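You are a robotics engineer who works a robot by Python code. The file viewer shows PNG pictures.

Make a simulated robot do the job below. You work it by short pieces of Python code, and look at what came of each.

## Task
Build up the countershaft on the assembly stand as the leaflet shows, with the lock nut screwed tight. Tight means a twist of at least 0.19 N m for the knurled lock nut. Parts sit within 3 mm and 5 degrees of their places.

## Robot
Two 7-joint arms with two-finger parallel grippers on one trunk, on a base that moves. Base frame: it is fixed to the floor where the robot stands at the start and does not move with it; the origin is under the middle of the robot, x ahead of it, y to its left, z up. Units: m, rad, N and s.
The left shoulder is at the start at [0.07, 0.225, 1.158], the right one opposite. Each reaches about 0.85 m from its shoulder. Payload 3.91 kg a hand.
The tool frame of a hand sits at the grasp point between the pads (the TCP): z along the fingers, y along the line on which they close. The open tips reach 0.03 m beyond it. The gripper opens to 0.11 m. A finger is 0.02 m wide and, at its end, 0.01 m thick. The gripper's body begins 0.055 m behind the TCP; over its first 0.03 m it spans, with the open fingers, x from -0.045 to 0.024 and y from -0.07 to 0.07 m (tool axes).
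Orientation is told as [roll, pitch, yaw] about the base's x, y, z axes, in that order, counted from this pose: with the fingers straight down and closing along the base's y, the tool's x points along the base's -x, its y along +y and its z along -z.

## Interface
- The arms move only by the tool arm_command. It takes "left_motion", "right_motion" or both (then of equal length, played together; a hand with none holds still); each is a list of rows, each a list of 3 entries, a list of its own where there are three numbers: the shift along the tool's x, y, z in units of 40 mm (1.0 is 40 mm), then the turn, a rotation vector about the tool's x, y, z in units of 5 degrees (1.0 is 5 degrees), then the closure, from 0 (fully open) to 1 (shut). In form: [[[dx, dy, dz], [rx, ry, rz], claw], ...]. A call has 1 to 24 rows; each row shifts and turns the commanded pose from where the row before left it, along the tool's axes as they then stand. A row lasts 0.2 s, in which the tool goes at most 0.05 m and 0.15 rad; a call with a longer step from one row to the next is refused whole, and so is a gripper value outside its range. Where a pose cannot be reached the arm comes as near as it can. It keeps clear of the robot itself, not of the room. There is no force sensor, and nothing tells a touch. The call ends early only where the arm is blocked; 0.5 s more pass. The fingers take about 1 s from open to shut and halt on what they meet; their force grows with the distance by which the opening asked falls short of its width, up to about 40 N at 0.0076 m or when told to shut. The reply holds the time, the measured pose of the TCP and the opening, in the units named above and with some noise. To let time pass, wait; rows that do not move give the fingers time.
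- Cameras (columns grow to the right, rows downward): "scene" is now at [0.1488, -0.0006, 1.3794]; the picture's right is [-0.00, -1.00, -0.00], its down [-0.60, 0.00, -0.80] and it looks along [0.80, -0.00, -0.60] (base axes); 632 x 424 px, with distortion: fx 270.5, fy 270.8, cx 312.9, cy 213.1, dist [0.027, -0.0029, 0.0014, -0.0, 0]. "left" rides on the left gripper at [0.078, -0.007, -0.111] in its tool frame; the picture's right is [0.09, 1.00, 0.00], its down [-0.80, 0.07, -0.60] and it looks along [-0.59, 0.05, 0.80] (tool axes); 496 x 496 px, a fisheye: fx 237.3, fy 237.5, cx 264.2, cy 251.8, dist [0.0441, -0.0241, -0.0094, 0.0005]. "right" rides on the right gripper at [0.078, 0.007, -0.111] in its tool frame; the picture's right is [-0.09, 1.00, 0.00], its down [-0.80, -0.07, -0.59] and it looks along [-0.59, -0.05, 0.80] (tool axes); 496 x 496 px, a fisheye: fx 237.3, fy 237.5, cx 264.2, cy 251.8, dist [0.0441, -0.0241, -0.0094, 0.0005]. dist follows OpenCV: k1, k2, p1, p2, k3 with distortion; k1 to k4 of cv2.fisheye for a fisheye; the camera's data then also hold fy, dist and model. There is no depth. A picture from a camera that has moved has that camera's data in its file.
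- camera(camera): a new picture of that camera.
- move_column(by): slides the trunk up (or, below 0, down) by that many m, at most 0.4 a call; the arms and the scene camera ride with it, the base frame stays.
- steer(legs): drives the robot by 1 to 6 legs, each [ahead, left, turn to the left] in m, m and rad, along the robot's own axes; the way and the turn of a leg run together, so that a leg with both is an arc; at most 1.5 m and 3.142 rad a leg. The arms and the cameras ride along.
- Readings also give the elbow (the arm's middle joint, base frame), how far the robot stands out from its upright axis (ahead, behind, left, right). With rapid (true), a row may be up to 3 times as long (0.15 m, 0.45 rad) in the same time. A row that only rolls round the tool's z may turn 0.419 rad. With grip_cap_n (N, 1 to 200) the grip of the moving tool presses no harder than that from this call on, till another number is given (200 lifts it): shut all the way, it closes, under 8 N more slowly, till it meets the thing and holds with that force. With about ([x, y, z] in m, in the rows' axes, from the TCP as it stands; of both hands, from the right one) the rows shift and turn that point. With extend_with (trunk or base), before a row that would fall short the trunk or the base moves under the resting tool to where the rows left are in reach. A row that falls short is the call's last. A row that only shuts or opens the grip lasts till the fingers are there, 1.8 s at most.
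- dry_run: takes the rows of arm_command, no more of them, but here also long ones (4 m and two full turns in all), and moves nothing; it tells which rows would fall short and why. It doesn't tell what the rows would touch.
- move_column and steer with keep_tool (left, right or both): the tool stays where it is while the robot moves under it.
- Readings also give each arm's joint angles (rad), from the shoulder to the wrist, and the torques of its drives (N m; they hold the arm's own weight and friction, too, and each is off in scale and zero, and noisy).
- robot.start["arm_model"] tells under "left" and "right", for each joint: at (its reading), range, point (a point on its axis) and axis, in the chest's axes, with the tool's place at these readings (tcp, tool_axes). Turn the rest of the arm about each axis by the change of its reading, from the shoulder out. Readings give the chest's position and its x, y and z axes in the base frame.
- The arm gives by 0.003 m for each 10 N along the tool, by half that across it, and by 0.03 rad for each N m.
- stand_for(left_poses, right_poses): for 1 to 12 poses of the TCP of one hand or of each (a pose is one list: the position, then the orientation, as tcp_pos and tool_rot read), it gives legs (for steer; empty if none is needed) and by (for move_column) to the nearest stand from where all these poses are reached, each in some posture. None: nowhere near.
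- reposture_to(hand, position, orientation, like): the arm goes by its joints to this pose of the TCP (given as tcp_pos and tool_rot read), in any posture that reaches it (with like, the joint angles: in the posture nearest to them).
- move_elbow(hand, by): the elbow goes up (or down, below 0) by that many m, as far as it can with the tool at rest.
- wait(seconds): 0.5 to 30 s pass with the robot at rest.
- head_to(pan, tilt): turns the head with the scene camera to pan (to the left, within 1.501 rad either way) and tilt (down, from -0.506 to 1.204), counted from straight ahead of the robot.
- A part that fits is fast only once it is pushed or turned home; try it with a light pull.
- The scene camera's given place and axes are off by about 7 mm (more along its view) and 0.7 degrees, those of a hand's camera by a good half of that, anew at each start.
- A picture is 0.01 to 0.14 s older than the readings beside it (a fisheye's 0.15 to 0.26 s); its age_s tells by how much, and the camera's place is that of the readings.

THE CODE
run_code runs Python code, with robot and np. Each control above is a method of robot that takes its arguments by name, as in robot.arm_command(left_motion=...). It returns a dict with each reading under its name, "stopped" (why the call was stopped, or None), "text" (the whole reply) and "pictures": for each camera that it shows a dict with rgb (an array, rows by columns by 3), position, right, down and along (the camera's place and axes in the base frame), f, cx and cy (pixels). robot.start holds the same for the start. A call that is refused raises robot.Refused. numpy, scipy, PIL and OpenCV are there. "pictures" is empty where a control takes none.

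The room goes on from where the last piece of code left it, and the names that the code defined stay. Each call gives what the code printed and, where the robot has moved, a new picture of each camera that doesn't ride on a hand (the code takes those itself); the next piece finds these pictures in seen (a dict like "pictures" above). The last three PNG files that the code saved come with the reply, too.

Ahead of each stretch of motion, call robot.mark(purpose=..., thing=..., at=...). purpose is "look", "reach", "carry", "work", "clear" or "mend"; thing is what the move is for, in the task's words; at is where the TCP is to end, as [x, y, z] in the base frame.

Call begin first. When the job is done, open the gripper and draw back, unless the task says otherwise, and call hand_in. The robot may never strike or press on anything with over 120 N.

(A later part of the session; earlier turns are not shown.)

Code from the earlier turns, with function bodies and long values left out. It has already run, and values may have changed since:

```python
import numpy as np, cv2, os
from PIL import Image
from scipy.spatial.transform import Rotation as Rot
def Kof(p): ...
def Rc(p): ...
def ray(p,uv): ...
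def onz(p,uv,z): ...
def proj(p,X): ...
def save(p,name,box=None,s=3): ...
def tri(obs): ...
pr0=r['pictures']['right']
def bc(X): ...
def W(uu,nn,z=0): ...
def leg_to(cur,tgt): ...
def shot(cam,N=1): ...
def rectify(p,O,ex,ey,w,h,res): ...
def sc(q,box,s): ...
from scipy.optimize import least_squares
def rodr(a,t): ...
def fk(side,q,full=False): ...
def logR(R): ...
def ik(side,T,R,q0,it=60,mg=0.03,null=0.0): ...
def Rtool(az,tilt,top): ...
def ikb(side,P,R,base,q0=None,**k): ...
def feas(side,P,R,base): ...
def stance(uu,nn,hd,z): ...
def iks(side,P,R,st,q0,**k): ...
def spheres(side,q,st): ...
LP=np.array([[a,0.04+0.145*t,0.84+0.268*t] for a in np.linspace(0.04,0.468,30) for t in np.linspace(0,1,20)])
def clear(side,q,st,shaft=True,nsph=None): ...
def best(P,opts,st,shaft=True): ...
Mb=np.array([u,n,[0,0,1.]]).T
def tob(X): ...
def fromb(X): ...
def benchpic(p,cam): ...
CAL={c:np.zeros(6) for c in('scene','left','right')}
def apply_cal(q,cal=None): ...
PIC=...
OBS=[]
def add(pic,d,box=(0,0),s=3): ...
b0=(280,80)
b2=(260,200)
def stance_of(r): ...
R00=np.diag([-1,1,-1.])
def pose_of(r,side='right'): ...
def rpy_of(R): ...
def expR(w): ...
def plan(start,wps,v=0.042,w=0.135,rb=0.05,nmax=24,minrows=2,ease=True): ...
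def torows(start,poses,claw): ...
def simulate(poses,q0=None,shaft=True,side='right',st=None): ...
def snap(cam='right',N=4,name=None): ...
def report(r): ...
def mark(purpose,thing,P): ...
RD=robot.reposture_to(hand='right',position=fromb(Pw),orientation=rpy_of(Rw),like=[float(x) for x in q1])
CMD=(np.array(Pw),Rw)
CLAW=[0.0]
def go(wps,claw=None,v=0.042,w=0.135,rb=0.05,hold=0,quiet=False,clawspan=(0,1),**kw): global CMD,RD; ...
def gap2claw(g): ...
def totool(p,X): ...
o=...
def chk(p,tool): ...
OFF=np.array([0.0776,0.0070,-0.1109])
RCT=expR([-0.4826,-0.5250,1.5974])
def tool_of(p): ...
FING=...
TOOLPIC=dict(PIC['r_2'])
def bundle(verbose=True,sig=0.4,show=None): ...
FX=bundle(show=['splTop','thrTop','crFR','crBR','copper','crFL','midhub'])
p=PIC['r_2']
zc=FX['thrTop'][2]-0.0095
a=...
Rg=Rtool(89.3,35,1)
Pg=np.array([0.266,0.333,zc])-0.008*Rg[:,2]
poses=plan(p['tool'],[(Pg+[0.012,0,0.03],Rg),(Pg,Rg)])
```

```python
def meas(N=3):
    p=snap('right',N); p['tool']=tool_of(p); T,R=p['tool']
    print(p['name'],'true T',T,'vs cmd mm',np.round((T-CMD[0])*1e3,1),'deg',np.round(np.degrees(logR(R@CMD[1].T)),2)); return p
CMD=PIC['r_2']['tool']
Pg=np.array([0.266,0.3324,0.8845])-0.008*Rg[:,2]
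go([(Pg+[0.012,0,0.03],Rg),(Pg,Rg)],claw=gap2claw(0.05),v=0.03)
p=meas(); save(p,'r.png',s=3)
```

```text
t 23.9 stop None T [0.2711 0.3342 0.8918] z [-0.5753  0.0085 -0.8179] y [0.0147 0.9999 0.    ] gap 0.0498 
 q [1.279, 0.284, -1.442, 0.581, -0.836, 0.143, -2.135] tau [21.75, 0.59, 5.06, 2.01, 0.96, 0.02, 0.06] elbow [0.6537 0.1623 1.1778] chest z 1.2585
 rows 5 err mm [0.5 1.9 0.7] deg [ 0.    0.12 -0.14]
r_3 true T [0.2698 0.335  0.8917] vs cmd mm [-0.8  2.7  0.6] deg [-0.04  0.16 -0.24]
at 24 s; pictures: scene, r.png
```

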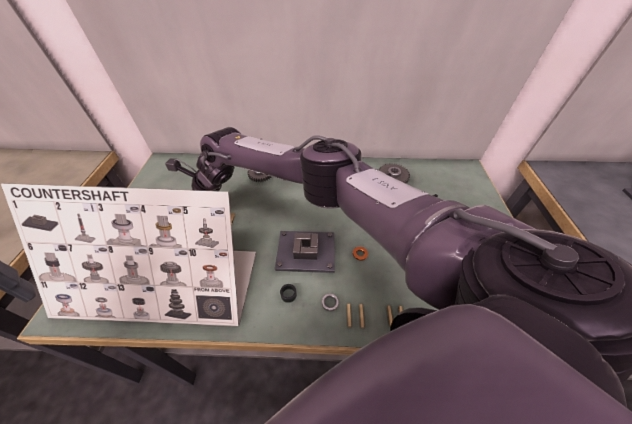

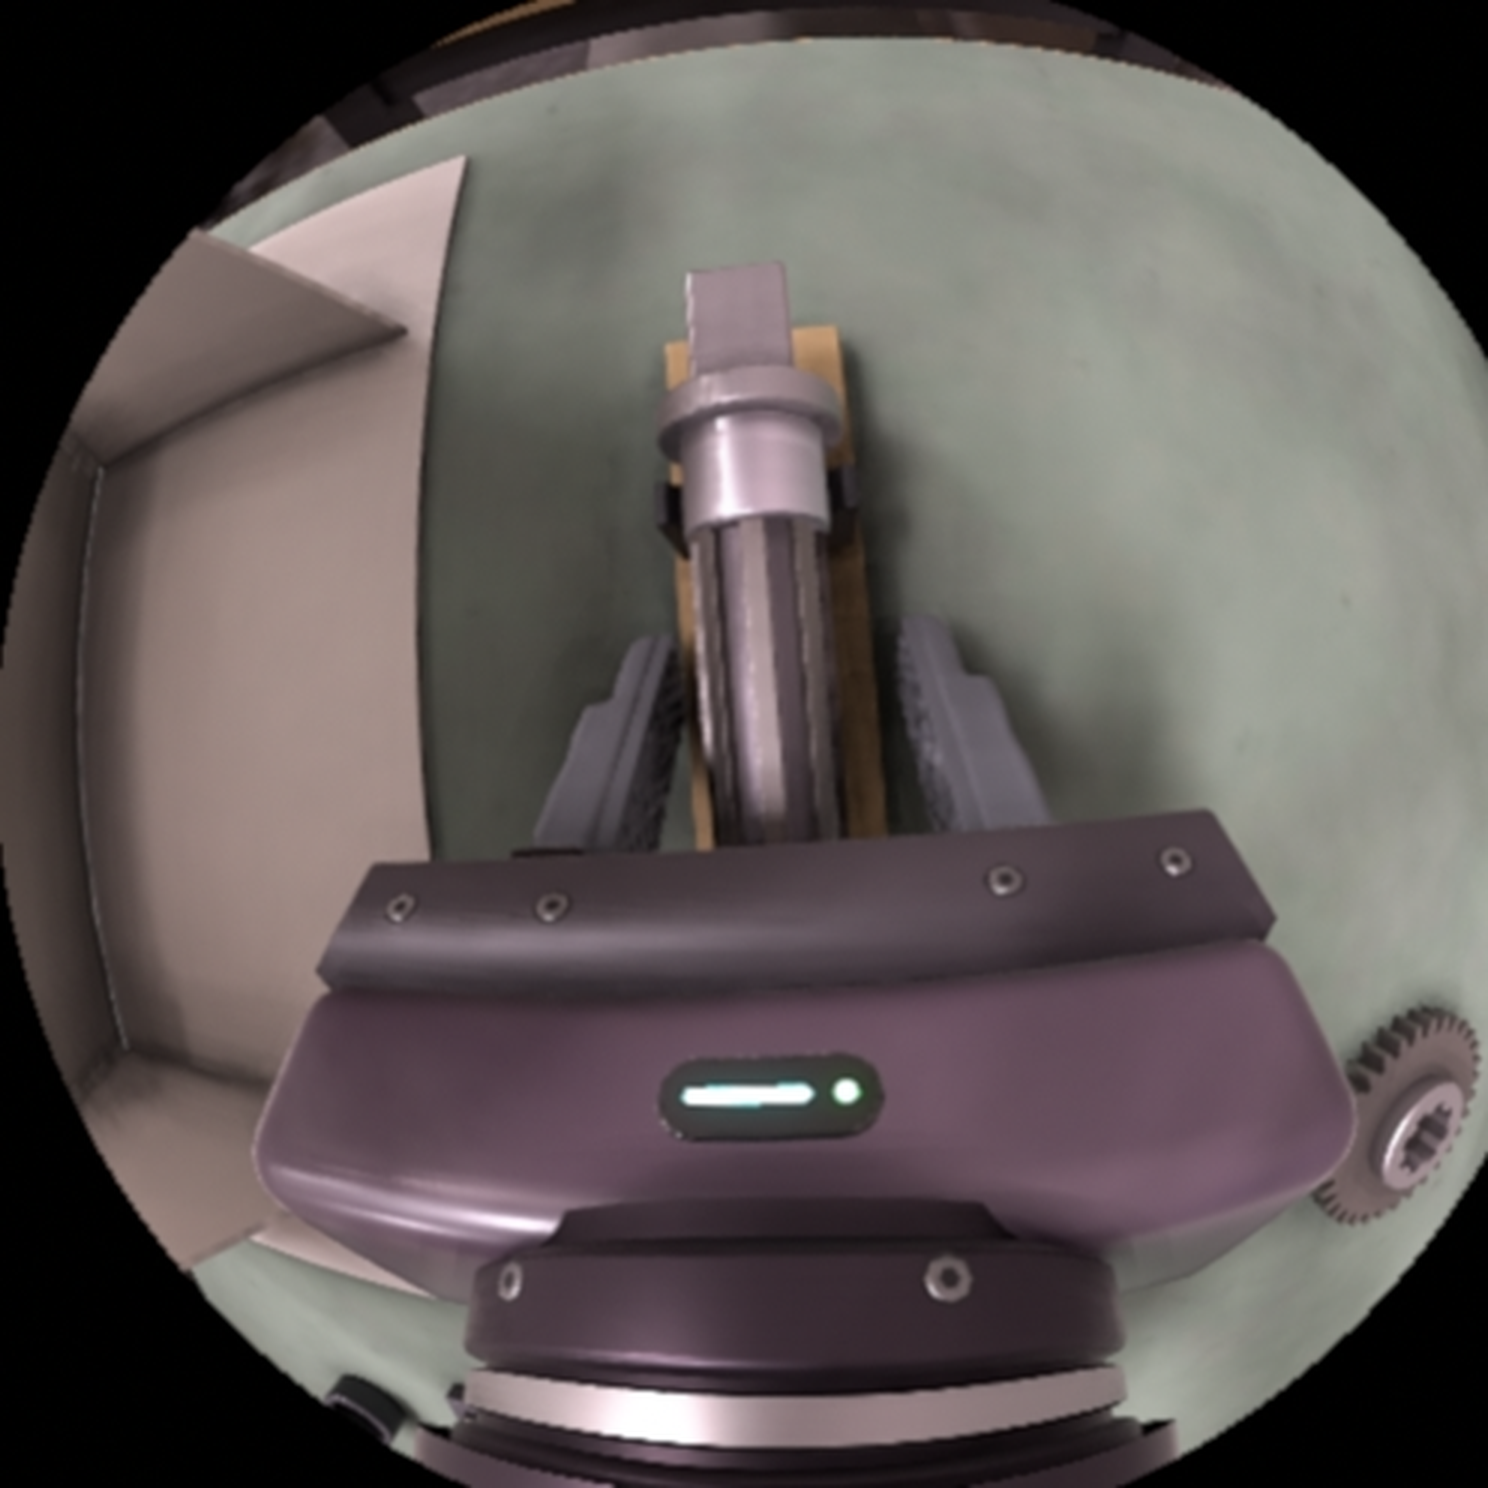

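```python
Told,Rold=np.array([0.345,0.333,0.955]),Rtool(90,35,1); Tm,Rm=PIC['r_2']['tool']
D=Rold@Rm.T; CMD=(Told+D@(CMD[0]-Tm),D@CMD[1]); print(CMD[0])
p=PIC['r_3']; print((p['tool'][0]-CMD[0])*1e3)
add('r_3',dict(sqA=(686,272),sqB=(782,261),crFL=(666,343),crBL=(837,326),footL=(466,155),seatTop=(756,514),colTop=(748,407)))
FX=bundle(show=['sqA','sqB','crFL','crBL','footL','seatTop','colTop','thrTop','splTop'])
zc=0.8845
for nm,a,b in [('seat',(683,470),(826,462)),('collar',(657,432),(842,420)),('spl',(694,600),(836,595)),('spl',(712,830),(846,828))]:
    X=onz(p,[sc(a,(0,0),3),sc(b,(0,0),3)],zc); print(nm,X.mean(0),np.linalg.norm(X[0]-X[1]),totool(p,X.mean(0)))
save(p,'a.png',(200,75,310,200),12)
```

```text
[0.2707 0.3351 0.8918]
[-0.8692 -0.0135 -0.181 ]
scene [-0.0024  0.0004  0.0035 -0.0022 -0.0012  0.0171] [0.0011 0.0015 0.001  0.002  0.0012 0.001 ]
left [ 0.0008  0.0052 -0.0027 -0.0005 -0.0006 -0.0026] [0.0018 0.0015 0.0012 0.0029 0.0032 0.0022]
right [-0.0006  0.0013 -0.0019  0.0047  0.0099 -0.0005] [0.0004 0.0003 0.0008 0.0009 0.001  0.0011]
fingers [[-0.2, 0.3], [-0.4, 0.3], [-0.8, -0.2], [-0.5, 0.2], [-0.6, -0.1], [-1.0, 0.0], [-0.1, -0.6], [-0.4, -0.6]]
colTop [0.2077 0.3337 0.9045] [0.0012 0.0004 0.0021] [('r_2', [-0.6, 0.0]), ('r_1', [0.1, -0.1]), ('r_3', [0.2, 0.0])]
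crBL [0.1567 0.3567 0.8508] [0.0028 0.0005 0.0041] [('r_2', [-0.3, -0.3]), ('r_1', [0.1, 0.3]), ('r_3', [0.2, 0.1])]
crFL [0.1552 0.3084 0.8493] [0.0011 0.0005 0.0015] [('r_2', [-0.1, -0.4]), ('r2', [0.5, 0.2]), ('p0', [-0.1, 0.0]), ('r_3', [0.2, 0.4])]
footL [0.0443 0.2336 0.8491] [0.0055 0.0024 0.0045] [('r_1', [0.2, -0.4]), ('r_2', [-0.3, -0.1]), ('r_3', [0.1, 0.2])]
seatTop [0.2259 0.3328 0.8941] [0.0008 0.0004 0.0018] [('r_2', [-0.4, 0.1]), ('r_1', [0.1, -0.2]), ('r_3', [0.2, -0.0])]
splTop [0.3352 0.3322 0.8977] [0.0004 0.0004 0.0019] [('r_2', [0.2, -0.0]), ('r_1', [-1.0, 0.1])]
sqA [0.1646 0.3216 0.8935] [0.0036 0.0007 0.0043] [('r_2', [-0.3, -0.4]), ('r_1', [0.0, 0.1]), ('r_3', [0.2, 0.1])]
sqB [0.1614 0.3431 0.8892] [0.0035 0.0004 0.0041] [('r_2', [-1.2, -0.0]), ('r_1', [0.1, -0.1]), ('r_3', [0.2, 0.0])]
thrTop [0.3601 0.3321 0.8939] [0.0004 0.0004 0.0016] [('r_2', [0.1, -0.0]), ('r_1', [-0.3, 0.1])]
seat [0.2115 0.3325 0.8845] 0.030635840032487018 [ 0.0435 -0.0035  0.0394]
collar [0.2017 0.332  0.8845] 0.0403595203563389 [ 0.0516 -0.0041  0.0451]
spl [0.2407 0.3324 0.8845] 0.029391727952356332 [ 0.0196 -0.0032  0.0226]
spl [0.2884 0.3311 0.8845] 0.02751559466839922 [-0.0194 -0.0037 -0.0049]
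at 24 s; pictures: a.png
```

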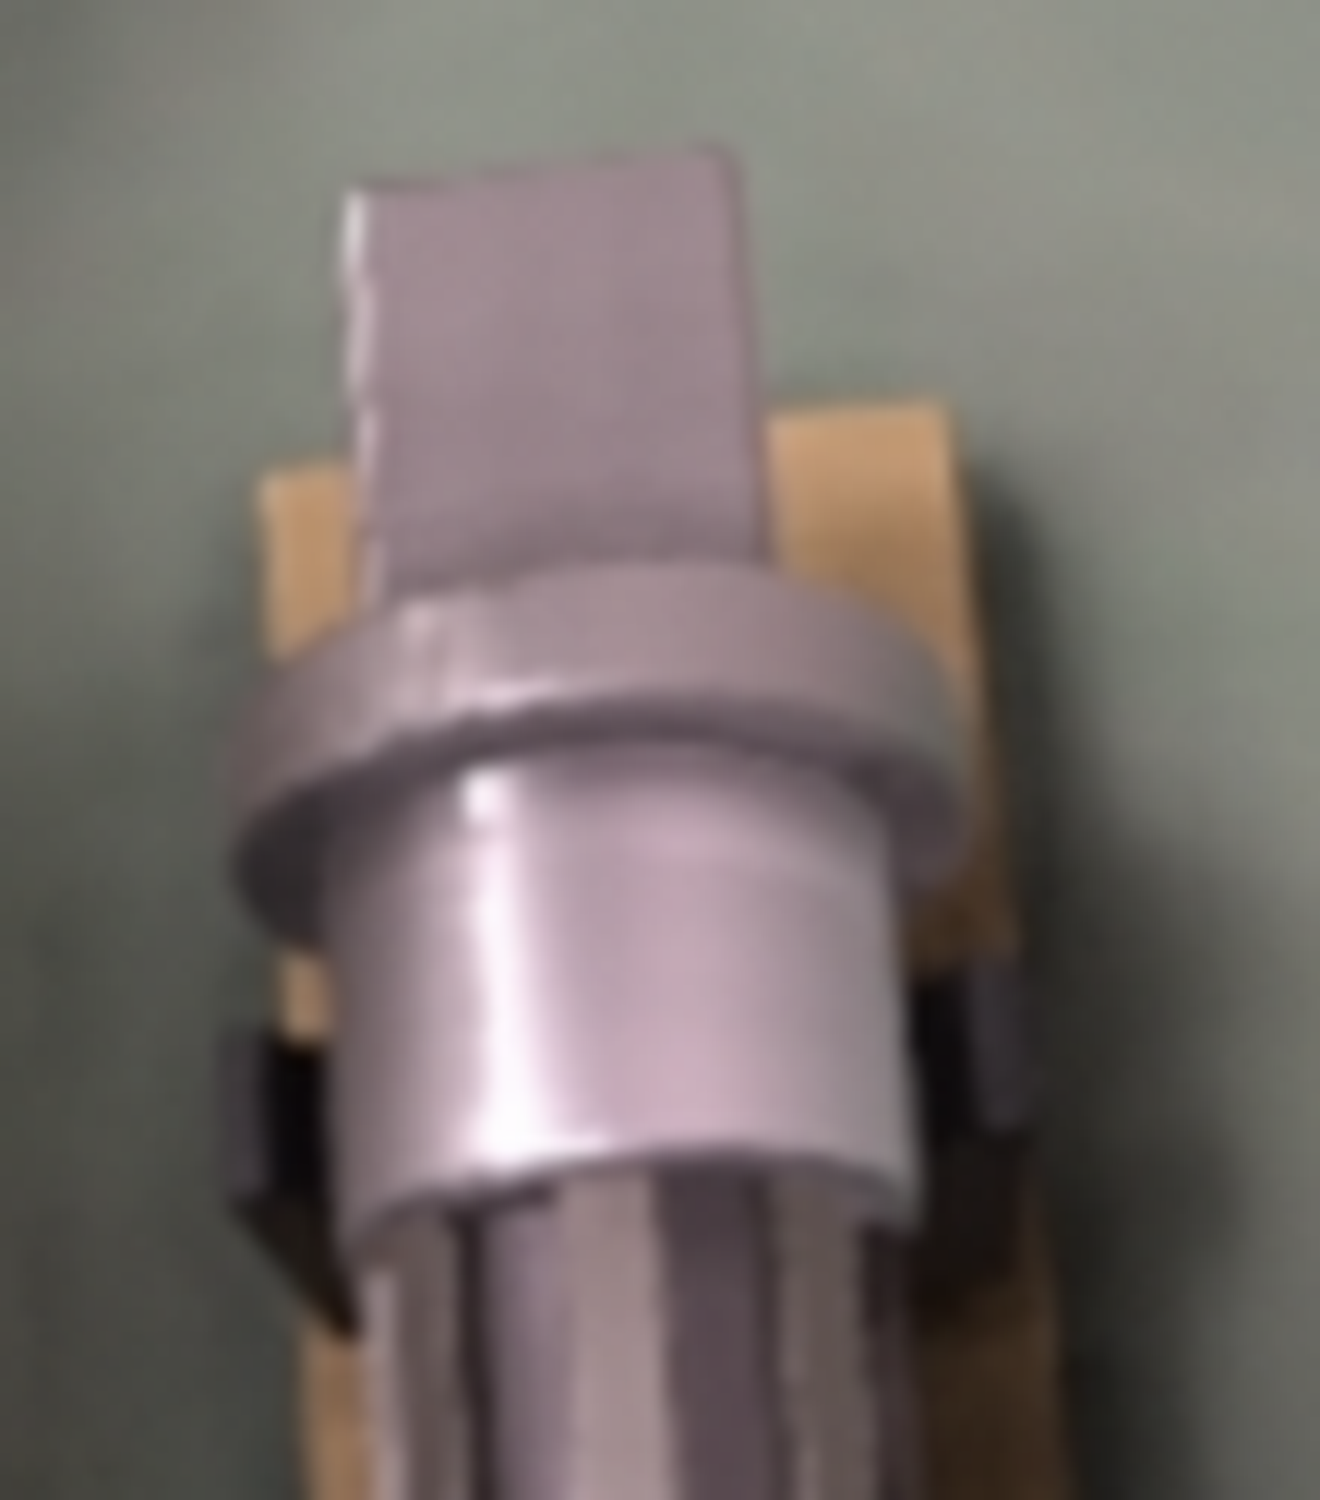

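```python
def grip(claw,n=1,**kw):
    global RD
    RD=robot.arm_command(right_motion=[[[0,0,0],[0,0,0],float(claw)]]*n,**kw); CLAW[0]=claw; report(RD)
def gogrip(P,R,claw,c_mid=None,nrows=2,**kw):
    """small last correction while the fingers start to close, then finish the grip in the same call"""
    global RD,CMD
    poses=plan(CMD,[(P,R)],v=0.02,minrows=nrows); cm=CLAW[0] if c_mid is None else c_mid
    rows=torows(CMD,poses,np.linspace(CLAW[0],cm,len(poses)+1)[1:])+[[[0,0,0],[0,0,0],float(claw)]]
    RD=robot.arm_command(right_motion=rows,**kw); CMD=poses[-1]; CLAW[0]=claw; report(RD)
gogrip(CMD[0]-0.0033*CMD[1][:,1],CMD[1],1.0,c_mid=gap2claw(0.038))
p=meas(); save(p,'r.png',(150,60,380,300),6)
```

```text
t 25.0 stop None T [0.2717 0.3327 0.8924] z [-0.5728  0.0126 -0.8196] y [0.0138 0.9999 0.0057] gap 0.0275 
 q [1.274, 0.3, -1.436, 0.62, -0.833, 0.12, -2.128] tau [20.51, -0.52, 4.45, 1.54, 0.47, 0.22, 0.13] elbow [0.6575 0.1633 1.1766] chest z 1.2595
r_4 true T [0.2704 0.332  0.892 ] vs cmd mm [-0.2  0.2  0.2] deg [ 0.05 -0.17  0.17]
at 25 s; pictures: scene, r.png
```

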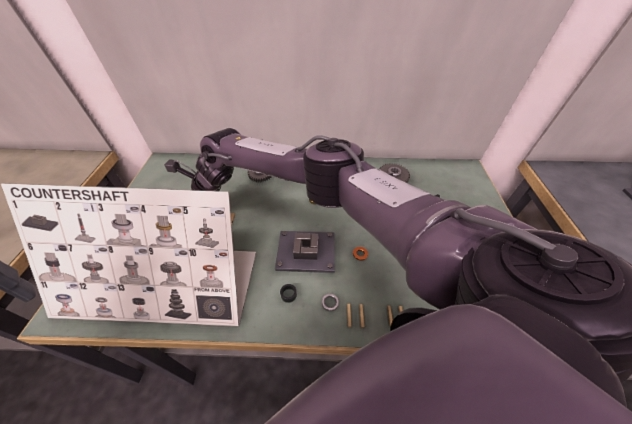

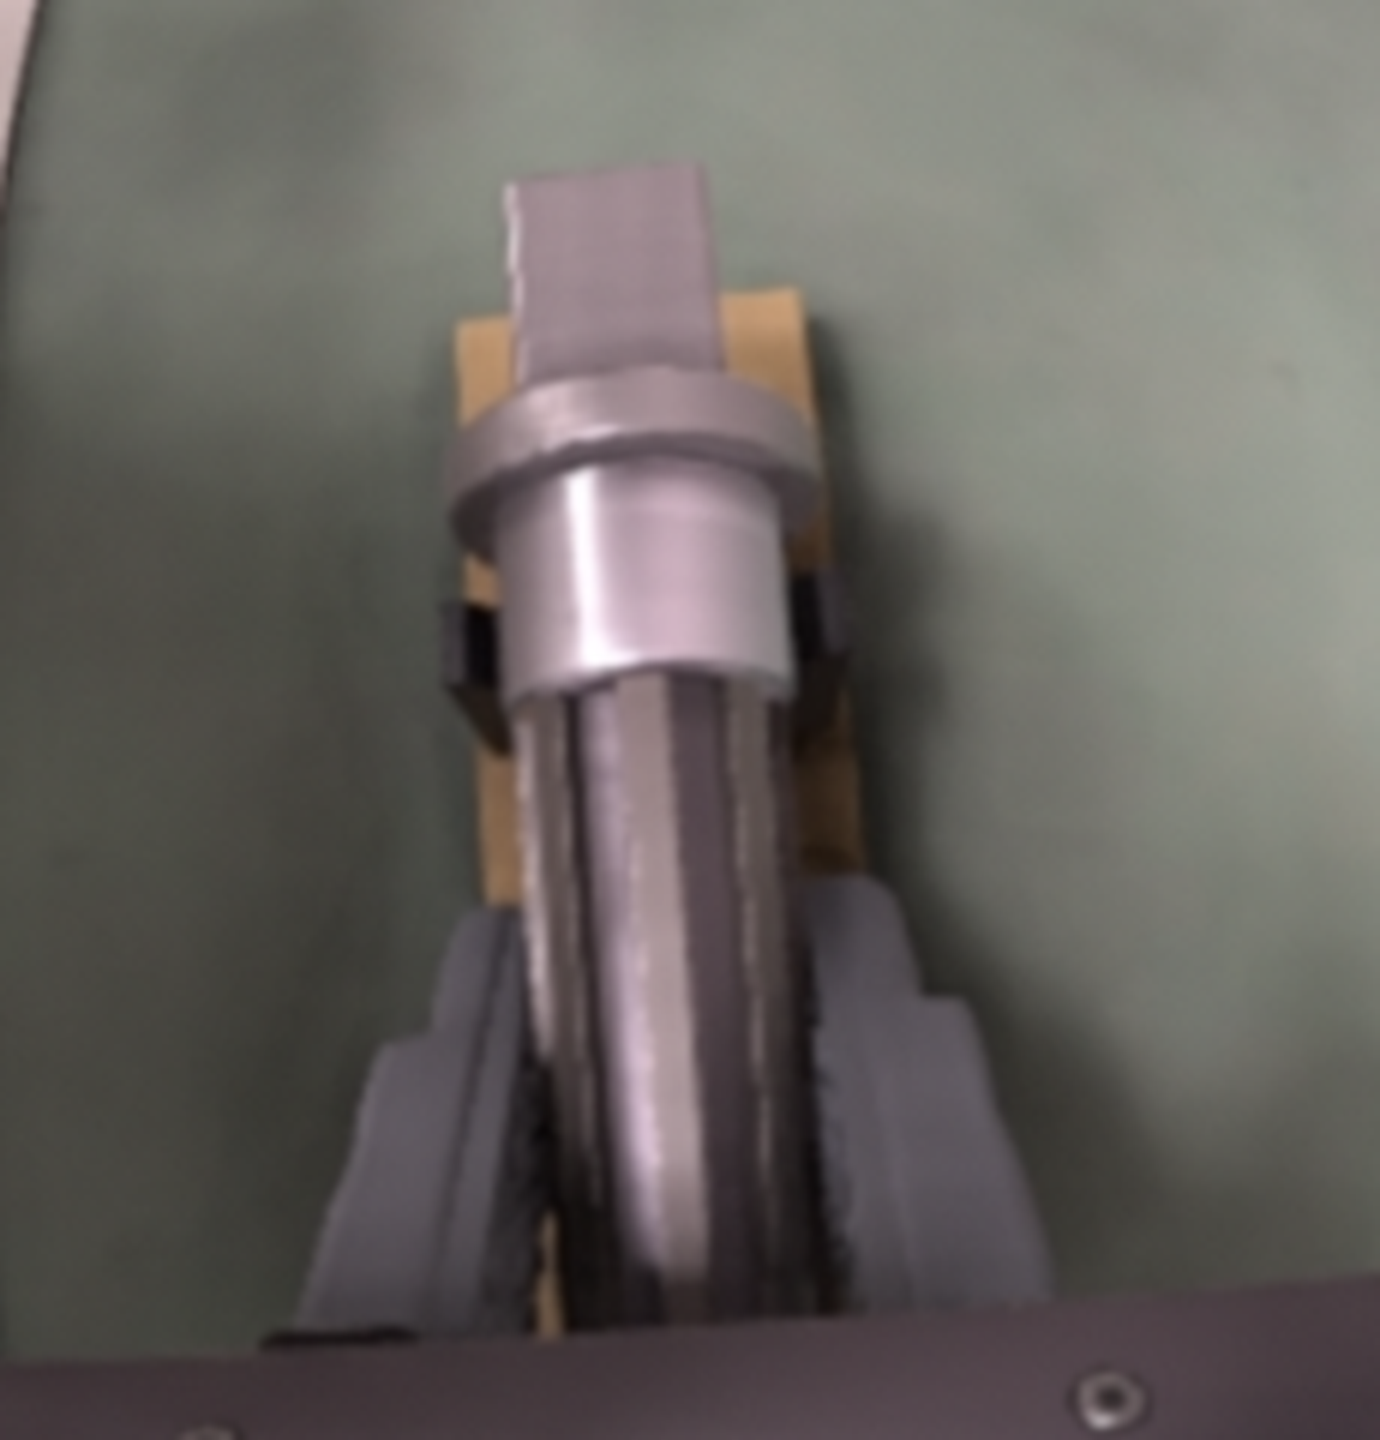

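```python
def around(p,X,half):
    c=proj(p,X); x0=int(round(c[0]))-half; y0=int(round(c[1]))-half; return (max(x0,0),max(y0,0),max(x0,0)+2*half,max(y0,0)+2*half)
def overlay(p,curves,box,s,gain=1.0,gamma=1.0,pts=None):
    a=p['rgb'][box[1]:box[3],box[0]:box[2]]
    a=np.array(Image.fromarray(a).resize((a.shape[1]*s,a.shape[0]*s),Image.BICUBIC)).astype(float)
    a=np.ascontiguousarray(np.clip(255*(a*gain/255)**gamma,0,255).astype(np.uint8))
    cols=[(0,255,0),(255,255,0),(0,255,255),(255,0,0),(255,0,255),(80,160,255)]
    for i,c in enumerate(curves):
        uv=(proj(p,c).reshape(-1,2)-box[:2]+.5)*s-.5
        if len(uv)==1: cv2.drawMarker(a,tuple(int(round(x)) for x in uv[0]),cols[i%6],cv2.MARKER_CROSS,12,1)
        else: cv2.polylines(a,[np.round(uv*16).astype(np.int32)],False,cols[i%6],1,cv2.LINE_AA,4)
    return a
def tile(ims,name,cols=2):
    h=max(i.shape[0] for i in ims);w=max(i.shape[1] for i in ims); rows=(len(ims)+cols-1)//cols
    o=np.zeros((rows*h,cols*w,3),np.uint8)
    for k,i in enumerate(ims): o[k//cols*h:k//cols*h+i.shape[0],k%cols*w:k%cols*w+i.shape[1]]=i
    Image.fromarray(o).save(name)
S0=np.array([0.595,0.228,0.885])
bxs={k:around(PIC[k],S0,30) for k in('r1','r2','p1','p2','l2','r_1')}; print(bxs)
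tile([overlay(PIC[k],[],bxs[k],10,1.0,0.7) for k in bxs],'a.png',3)
```

```text
{'r1': (211, 177, 271, 237), 'r2': (202, 109, 262, 169), 'p1': (397, 263, 457, 323), 'p2': (275, 213, 335, 273), 'l2': (27, 118, 87, 178), 'r_1': (163, 245, 223, 305)}
at 25 s; pictures: a.png
```

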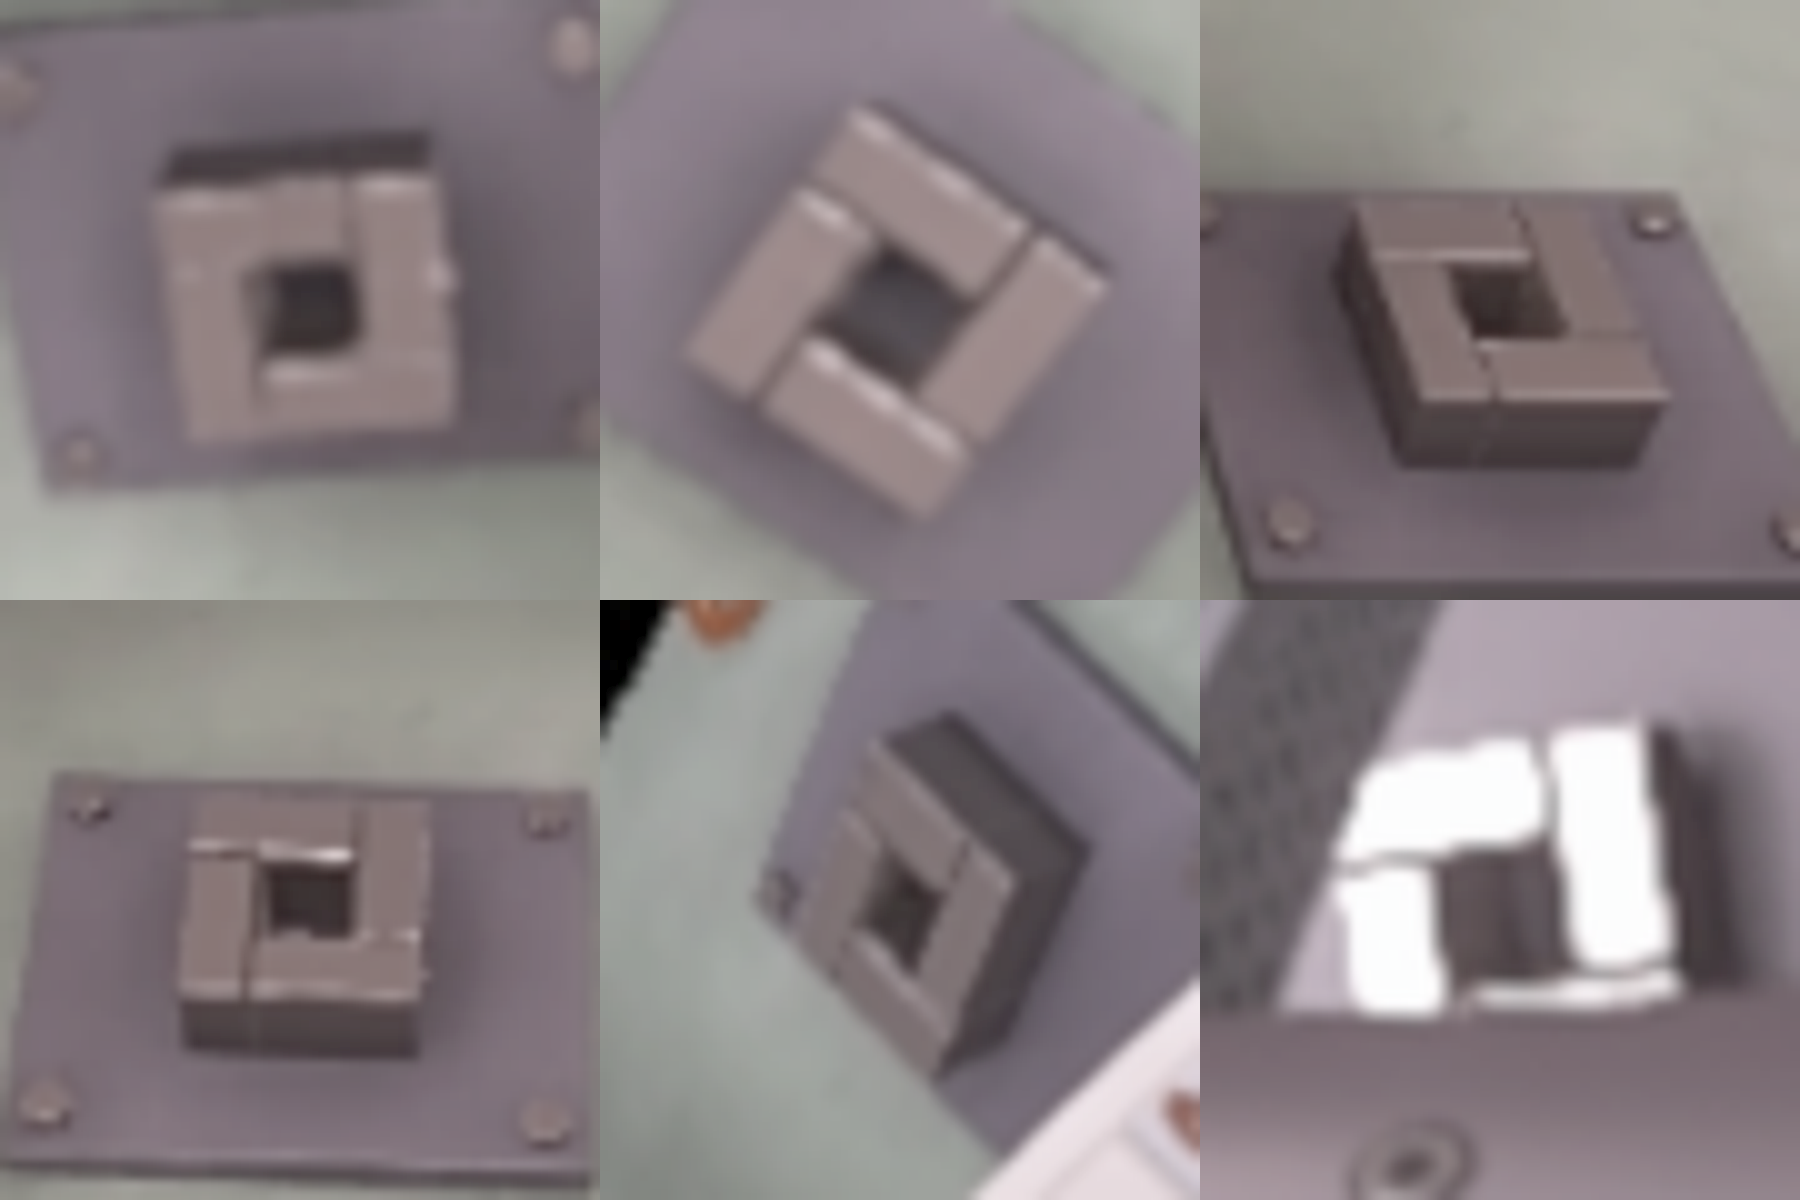

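```python
add('r1',dict(kFR=(153,190),kFL=(441,172),kBL=(460,428),kBR=(189,444)),bxs['r1'][:2],10)
add('r2',dict(kFR=(857-600,100),kFL=(1113-600,284),kBL=(928-600,526),kBR=(682-600,356)),bxs['r2'][:2],10)
add('p1',dict(kBL=(1354-1200,200),kBR=(1584-1200,203),kFR=(1674-1200,402),kFL=(1420-1200,402)),bxs['p1'][:2],10)
add('p2',dict(kBL=(196,796-600),kBR=(432,802-600),kFR=(422,1002-600),kFL=(178,997-600)),bxs['p2'][:2],10)
add('l2',dict(kFR=(872-600,737-600),kFL=(1018-600,880-600),kBL=(937-600,1078-600)),bxs['l2'][:2],10)
add('r_1',dict(kBL=(1642-1200,722-600)),bxs['r_1'][:2],10)
FX=bundle(show=['kFR','kFL','kBL','kBR'])
S0=np.mean([FX[k] for k in['kFR','kFL','kBL','kBR']],0);print(S0)
def sq(c,h,yaw=0,z=None):
    a=np.radians(yaw);P=np.array([[-1,-1],[1,-1],[1,1],[-1,1],[-1,-1]])*h@np.array([[np.cos(a),np.sin(a)],[-np.sin(a),np.cos(a)]])
    P=np.c_[P+c[:2],np.full(5,c[2] if z is None else z)]; t=np.linspace(0,4,41); return np.array([np.interp(t,range(5),P[:,k]) for k in range(3)]).T
tile([overlay(PIC[k],[sq(S0,0.012,-0.5),sq(S0,0.03,-0.5),sq(S0,0.03,-0.5,0.856)],bxs[k],10,1.0,0.7) for k in bxs],'a.png',3)
R0=CMD[1]; R1=Rtool(89.5,55,0)
def rollto(Ra,Rb,f,sgn):
    # swing the finger axis straight over, roll about it in the chosen direction
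    za,zb=Ra[:,2],Rb[:,2]; ax=np.cross(za,zb); an=np.arctan2(np.linalg.norm(ax),za@zb); ax=ax/max(np.linalg.norm(ax),1e-9)
    Rm=expR(ax*an)@Ra; ro=np.arctan2(Rb[:,0]@Rm[:,1],Rb[:,0]@Rm[:,0])
    if sgn and ro*sgn<0: ro+=sgn*2*np.pi
    return expR(ax*an*f)@Ra@expR([0,0,ro*f])
for sg in(1,-1):
    wps=[((0.285,0.335,0.945),R0),((0.43,0.35,1.01),rollto(R0,R1,0.2,sg)),((0.56,0.33,1.05),rollto(R0,R1,0.6,sg)),((0.60,0.228,1.03),R1)]
    poses=plan(CMD,wps,w=0.145); print(len(poses)); print(simulate(poses,shaft=False)[::3])
```

```text
scene [-0.0029  0.0001  0.0035 -0.0025 -0.0008  0.0172] [0.001  0.0015 0.0009 0.002  0.0012 0.0009]
left [ 0.0013  0.0051 -0.0026 -0.0011 -0.0009 -0.0025] [0.0018 0.0015 0.0012 0.0029 0.0031 0.0021]
right [-0.0005  0.0012 -0.0019  0.0048  0.0096  0.    ] [0.0004 0.0003 0.0008 0.0009 0.001  0.0011]
fingers [[-0.3, 0.4], [-0.5, 0.3], [-0.9, -0.2], [-0.6, 0.2], [-0.7, 0.0], [-1.1, 0.1], [-0.2, -0.6], [-0.4, -0.6]]
kBL [0.5654 0.2604 0.8865] [0.0006 0.0006 0.0014] [('r1', [-0.6, -0.3]), ('r2', [0.2, -0.6]), ('p1', [-0.0, 0.2]), ('p2', [0.0, -0.1]), ('l2', [-0.7, 1.0]), ('r_1', [0.2, -0.6])]
kBR [0.6266 0.2612 0.8846] [0.0008 0.0015 0.0025] [('r1', [0.0, 0.1]), ('r2', [-0.3, -0.5]), ('p1', [-0.2, -0.0]), ('p2', [-0.3, -0.0])]
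kFL [0.5645 0.1998 0.8848] [0.0007 0.0009 0.0019] [('r1', [-0.8, 0.3]), ('r2', [0.1, -0.0]), ('p1', [0.2, 0.1]), ('p2', [-0.4, -0.2]), ('l2', [0.5, 0.1])]
kFR [0.626  0.1991 0.8857] [0.0007 0.0009 0.0018] [('r1', [-0.3, 0.8]), ('r2', [0.2, -0.0]), ('p1', [-0.1, 0.0]), ('p2', [-0.1, -0.1]), ('l2', [0.2, -0.4])]
[0.5956 0.2301 0.8854]
25
[[ 0.      0.0449  9.      0.1696  1.2985  0.3241 -1.4322  0.6513 -0.8611  0.1197 -2.1112]
 [ 0.      0.0819  9.      0.2303  1.2598  0.6835 -1.2425  1.1235 -0.9943  0.0194 -1.7635]
 [ 0.      0.0795  9.      0.2613  1.1559  0.9654 -1.0772  1.4065 -1.0524  0.0593 -1.3395]
 [ 0.      0.0957  9.      0.2697  1.0499  1.1205 -0.9704  1.5458 -1.0379  0.1348 -0.9219]
 [ 0.      0.1273  9.      0.2766  0.9241  1.2906 -0.878   1.6799 -0.9623  0.2246 -0.4868]
 [ 0.      0.1591  9.      0.2796  0.7896  1.4778 -0.8293  1.8154 -0.8049  0.3139 -0.0191]
 [ 0.      0.1595  9.      0.267   0.6955  1.6289 -0.878   1.9589 -0.5814  0.3561  0.4678]
 [ 0.      0.16    9.      0.2532  0.6699  1.7644 -1.0015  2.0945 -0.3542  0.3483  0.9222]
 [ 0.      0.1596  9.      0.242   0.6769  1.8561 -1.1258  2.2006 -0.1966  0.3117  1.2612]]
25
[[ 0.      0.0449  9.      0.1696  1.2985  0.3242 -1.4321  0.6513 -0.8611  0.1197 -2.1111]
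 [ 0.      0.0953  9.      0.2303  1.353   0.709  -1.4272  1.163  -0.9017  0.0892 -2.2595]
 [ 0.      0.0872  9.      0.2612  1.4193  1.0193 -1.4864  1.4579 -0.8667  0.1715 -2.6273]
 [ 0.      0.0832  9.      0.2695  1.6403  1.197  -1.7785  1.6373 -0.7134  0.2372 -2.9713]
 [ 0.0613  0.0838  9.      0.2926  2.2671  1.1034 -2.5356  1.7606 -0.4585  0.292  -2.972 ]
 [ 0.152   0.0625  9.      0.33    2.4416  1.0484 -2.5356  2.0353 -0.6989 -0.0094 -2.972 ]
 [ 0.1954  0.032   9.      0.3091  2.4861  0.8656 -2.5356  2.3864 -0.8639 -0.4638 -2.972 ]
 [ 0.2096  0.0631  9.      0.2345  2.2217  0.5378 -2.5356  2.4833 -1.0301 -1.0078 -2.972 ]
 [ 0.2014  0.1141  9.      0.1659  1.7659  0.6704 -2.5356  2.4833 -1.4361 -1.7649 -2.972 ]]
at 25 s; pictures: a.png
```

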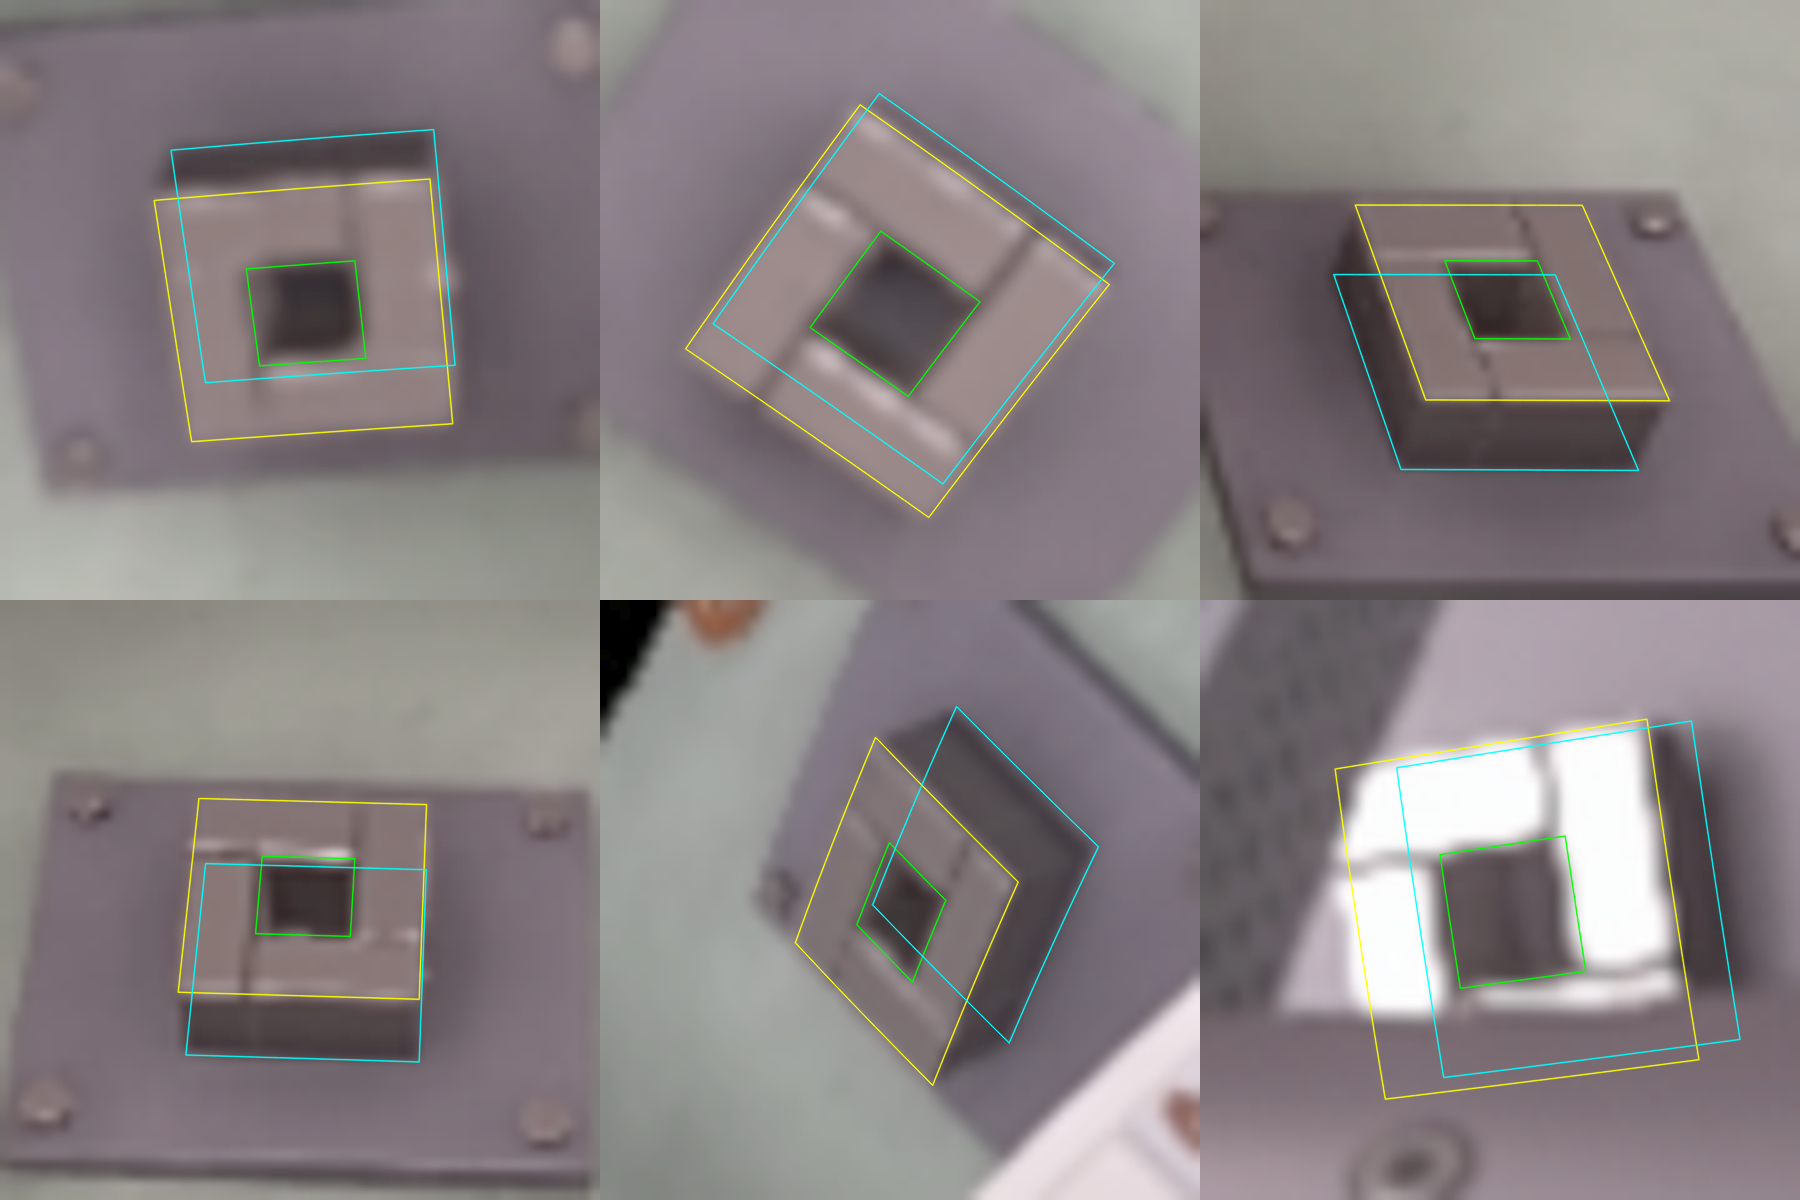

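```python
p=PIC['r_4']; T4,R4=p['tool']
az=np.array([np.cos(np.radians(-0.65)),np.sin(np.radians(-0.65)),0]); ax=np.array([0,0,1.]); Rs=np.array([ax,np.cross(az,ax),az]).T
Os=np.array([0.1665,0.3331,0.8845])
SH_T=R4.T@(Os-T4); SH_R=R4.T@Rs; print(SH_T,SH_R)
def Rz(d): return expR([0,0,np.radians(d)])
def tool_for(O,Robj,oT,oR): R=Robj@oR.T; return np.array(O)-R@oT,R
Pp,R1=tool_for(S0+[0,0,0.02],Rz(-0.5),SH_T,SH_R); print(Pp,R1[:,2])
wps=[((0.28,0.334,0.94),R0),((0.43,0.35,1.01),rollto(R0,R1,0.2,1)),((0.56,0.33,1.05),rollto(R0,R1,0.6,1)),(Pp+[0,0.01,0.02],rollto(R0,R1,0.93,1)),(Pp,R1)]
poses=plan(CMD,wps,w=0.148,v=0.045); print(len(poses)); 
print([round(float((T+R@SH_T)[2]),3) for T,R in poses])
print(robot.dry_run(right_motion=torows(CMD,poses,1)[:24])['text'])
```

```text
[ 0.0808 -0.0001  0.0658] [[ 0.574   0.0025 -0.8188]
 [ 0.0053 -1.      0.0007]
 [-0.8188 -0.0047 -0.574 ]]
[0.6032 0.23   1.0093] [-0.8188  0.0024 -0.574 ]
24
[0.906, 0.939, 0.956, 0.972, 0.987, 0.997, 1.001, 1.001, 1.0, 0.999, 0.997, 0.994, 0.992, 0.989, 0.983, 0.974, 0.964, 0.954, 0.946, 0.938, 0.932, 0.925, 0.912, 0.905]
every row is in reach
at 25 s; pictures: scene
```

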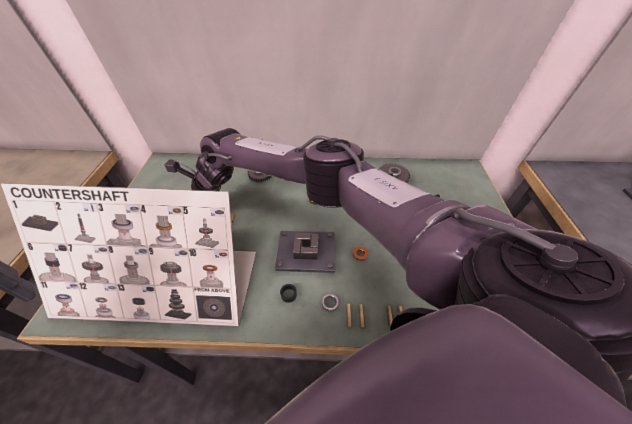

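```python
dm=[]
for T,R in poses:
    O=T+R@SH_T; a=R@SH_R[:,2]; pts=O+np.linspace(0,0.21,15)[:,None]*a
    dm.append(np.linalg.norm(pts[:,None]-LP[None],axis=2).min())
print(np.round(dm,3))
assert min(dm)>0.06
mark('carry','shaft',Pp-[0,0,0.05])
go(wps,w=0.148,v=0.045)
p=meas(5); ps=snap('scene',6); pl=snap('left',6); print(ps['name'],pl['name'])
save(p,'r.png',s=3)
```

```text
[0.225 0.208 0.193 0.177 0.163 0.153 0.145 0.136 0.129 0.124 0.12  0.119 0.119 0.122 0.123 0.122 0.121 0.121 0.122 0.125 0.128 0.132 0.134 0.136]
t 30.9 stop None T [0.6024 0.2311 1.0085] z [-0.8198 -0.0021 -0.5727] y [ 0.0009 -1.      0.0023] gap 0.0275 
 q [0.66, 1.833, -1.166, 2.176, -0.168, 0.312, 1.215] tau [9.97, 9.2, 10.28, 2.04, 3.33, 0.52, 0.09] elbow [1.0352 0.091  1.3103] chest z 1.2591
 rows 24 err mm [-0.7  1.1 -0.8] deg [-0.09  0.09  0.25]
r_5 true T [0.6026 0.2321 1.0084] vs cmd mm [-0.5  2.1 -0.9] deg [-0.06  0.11  0.17]
s_6 l_7
at 31 s; pictures: scene, r.png
```

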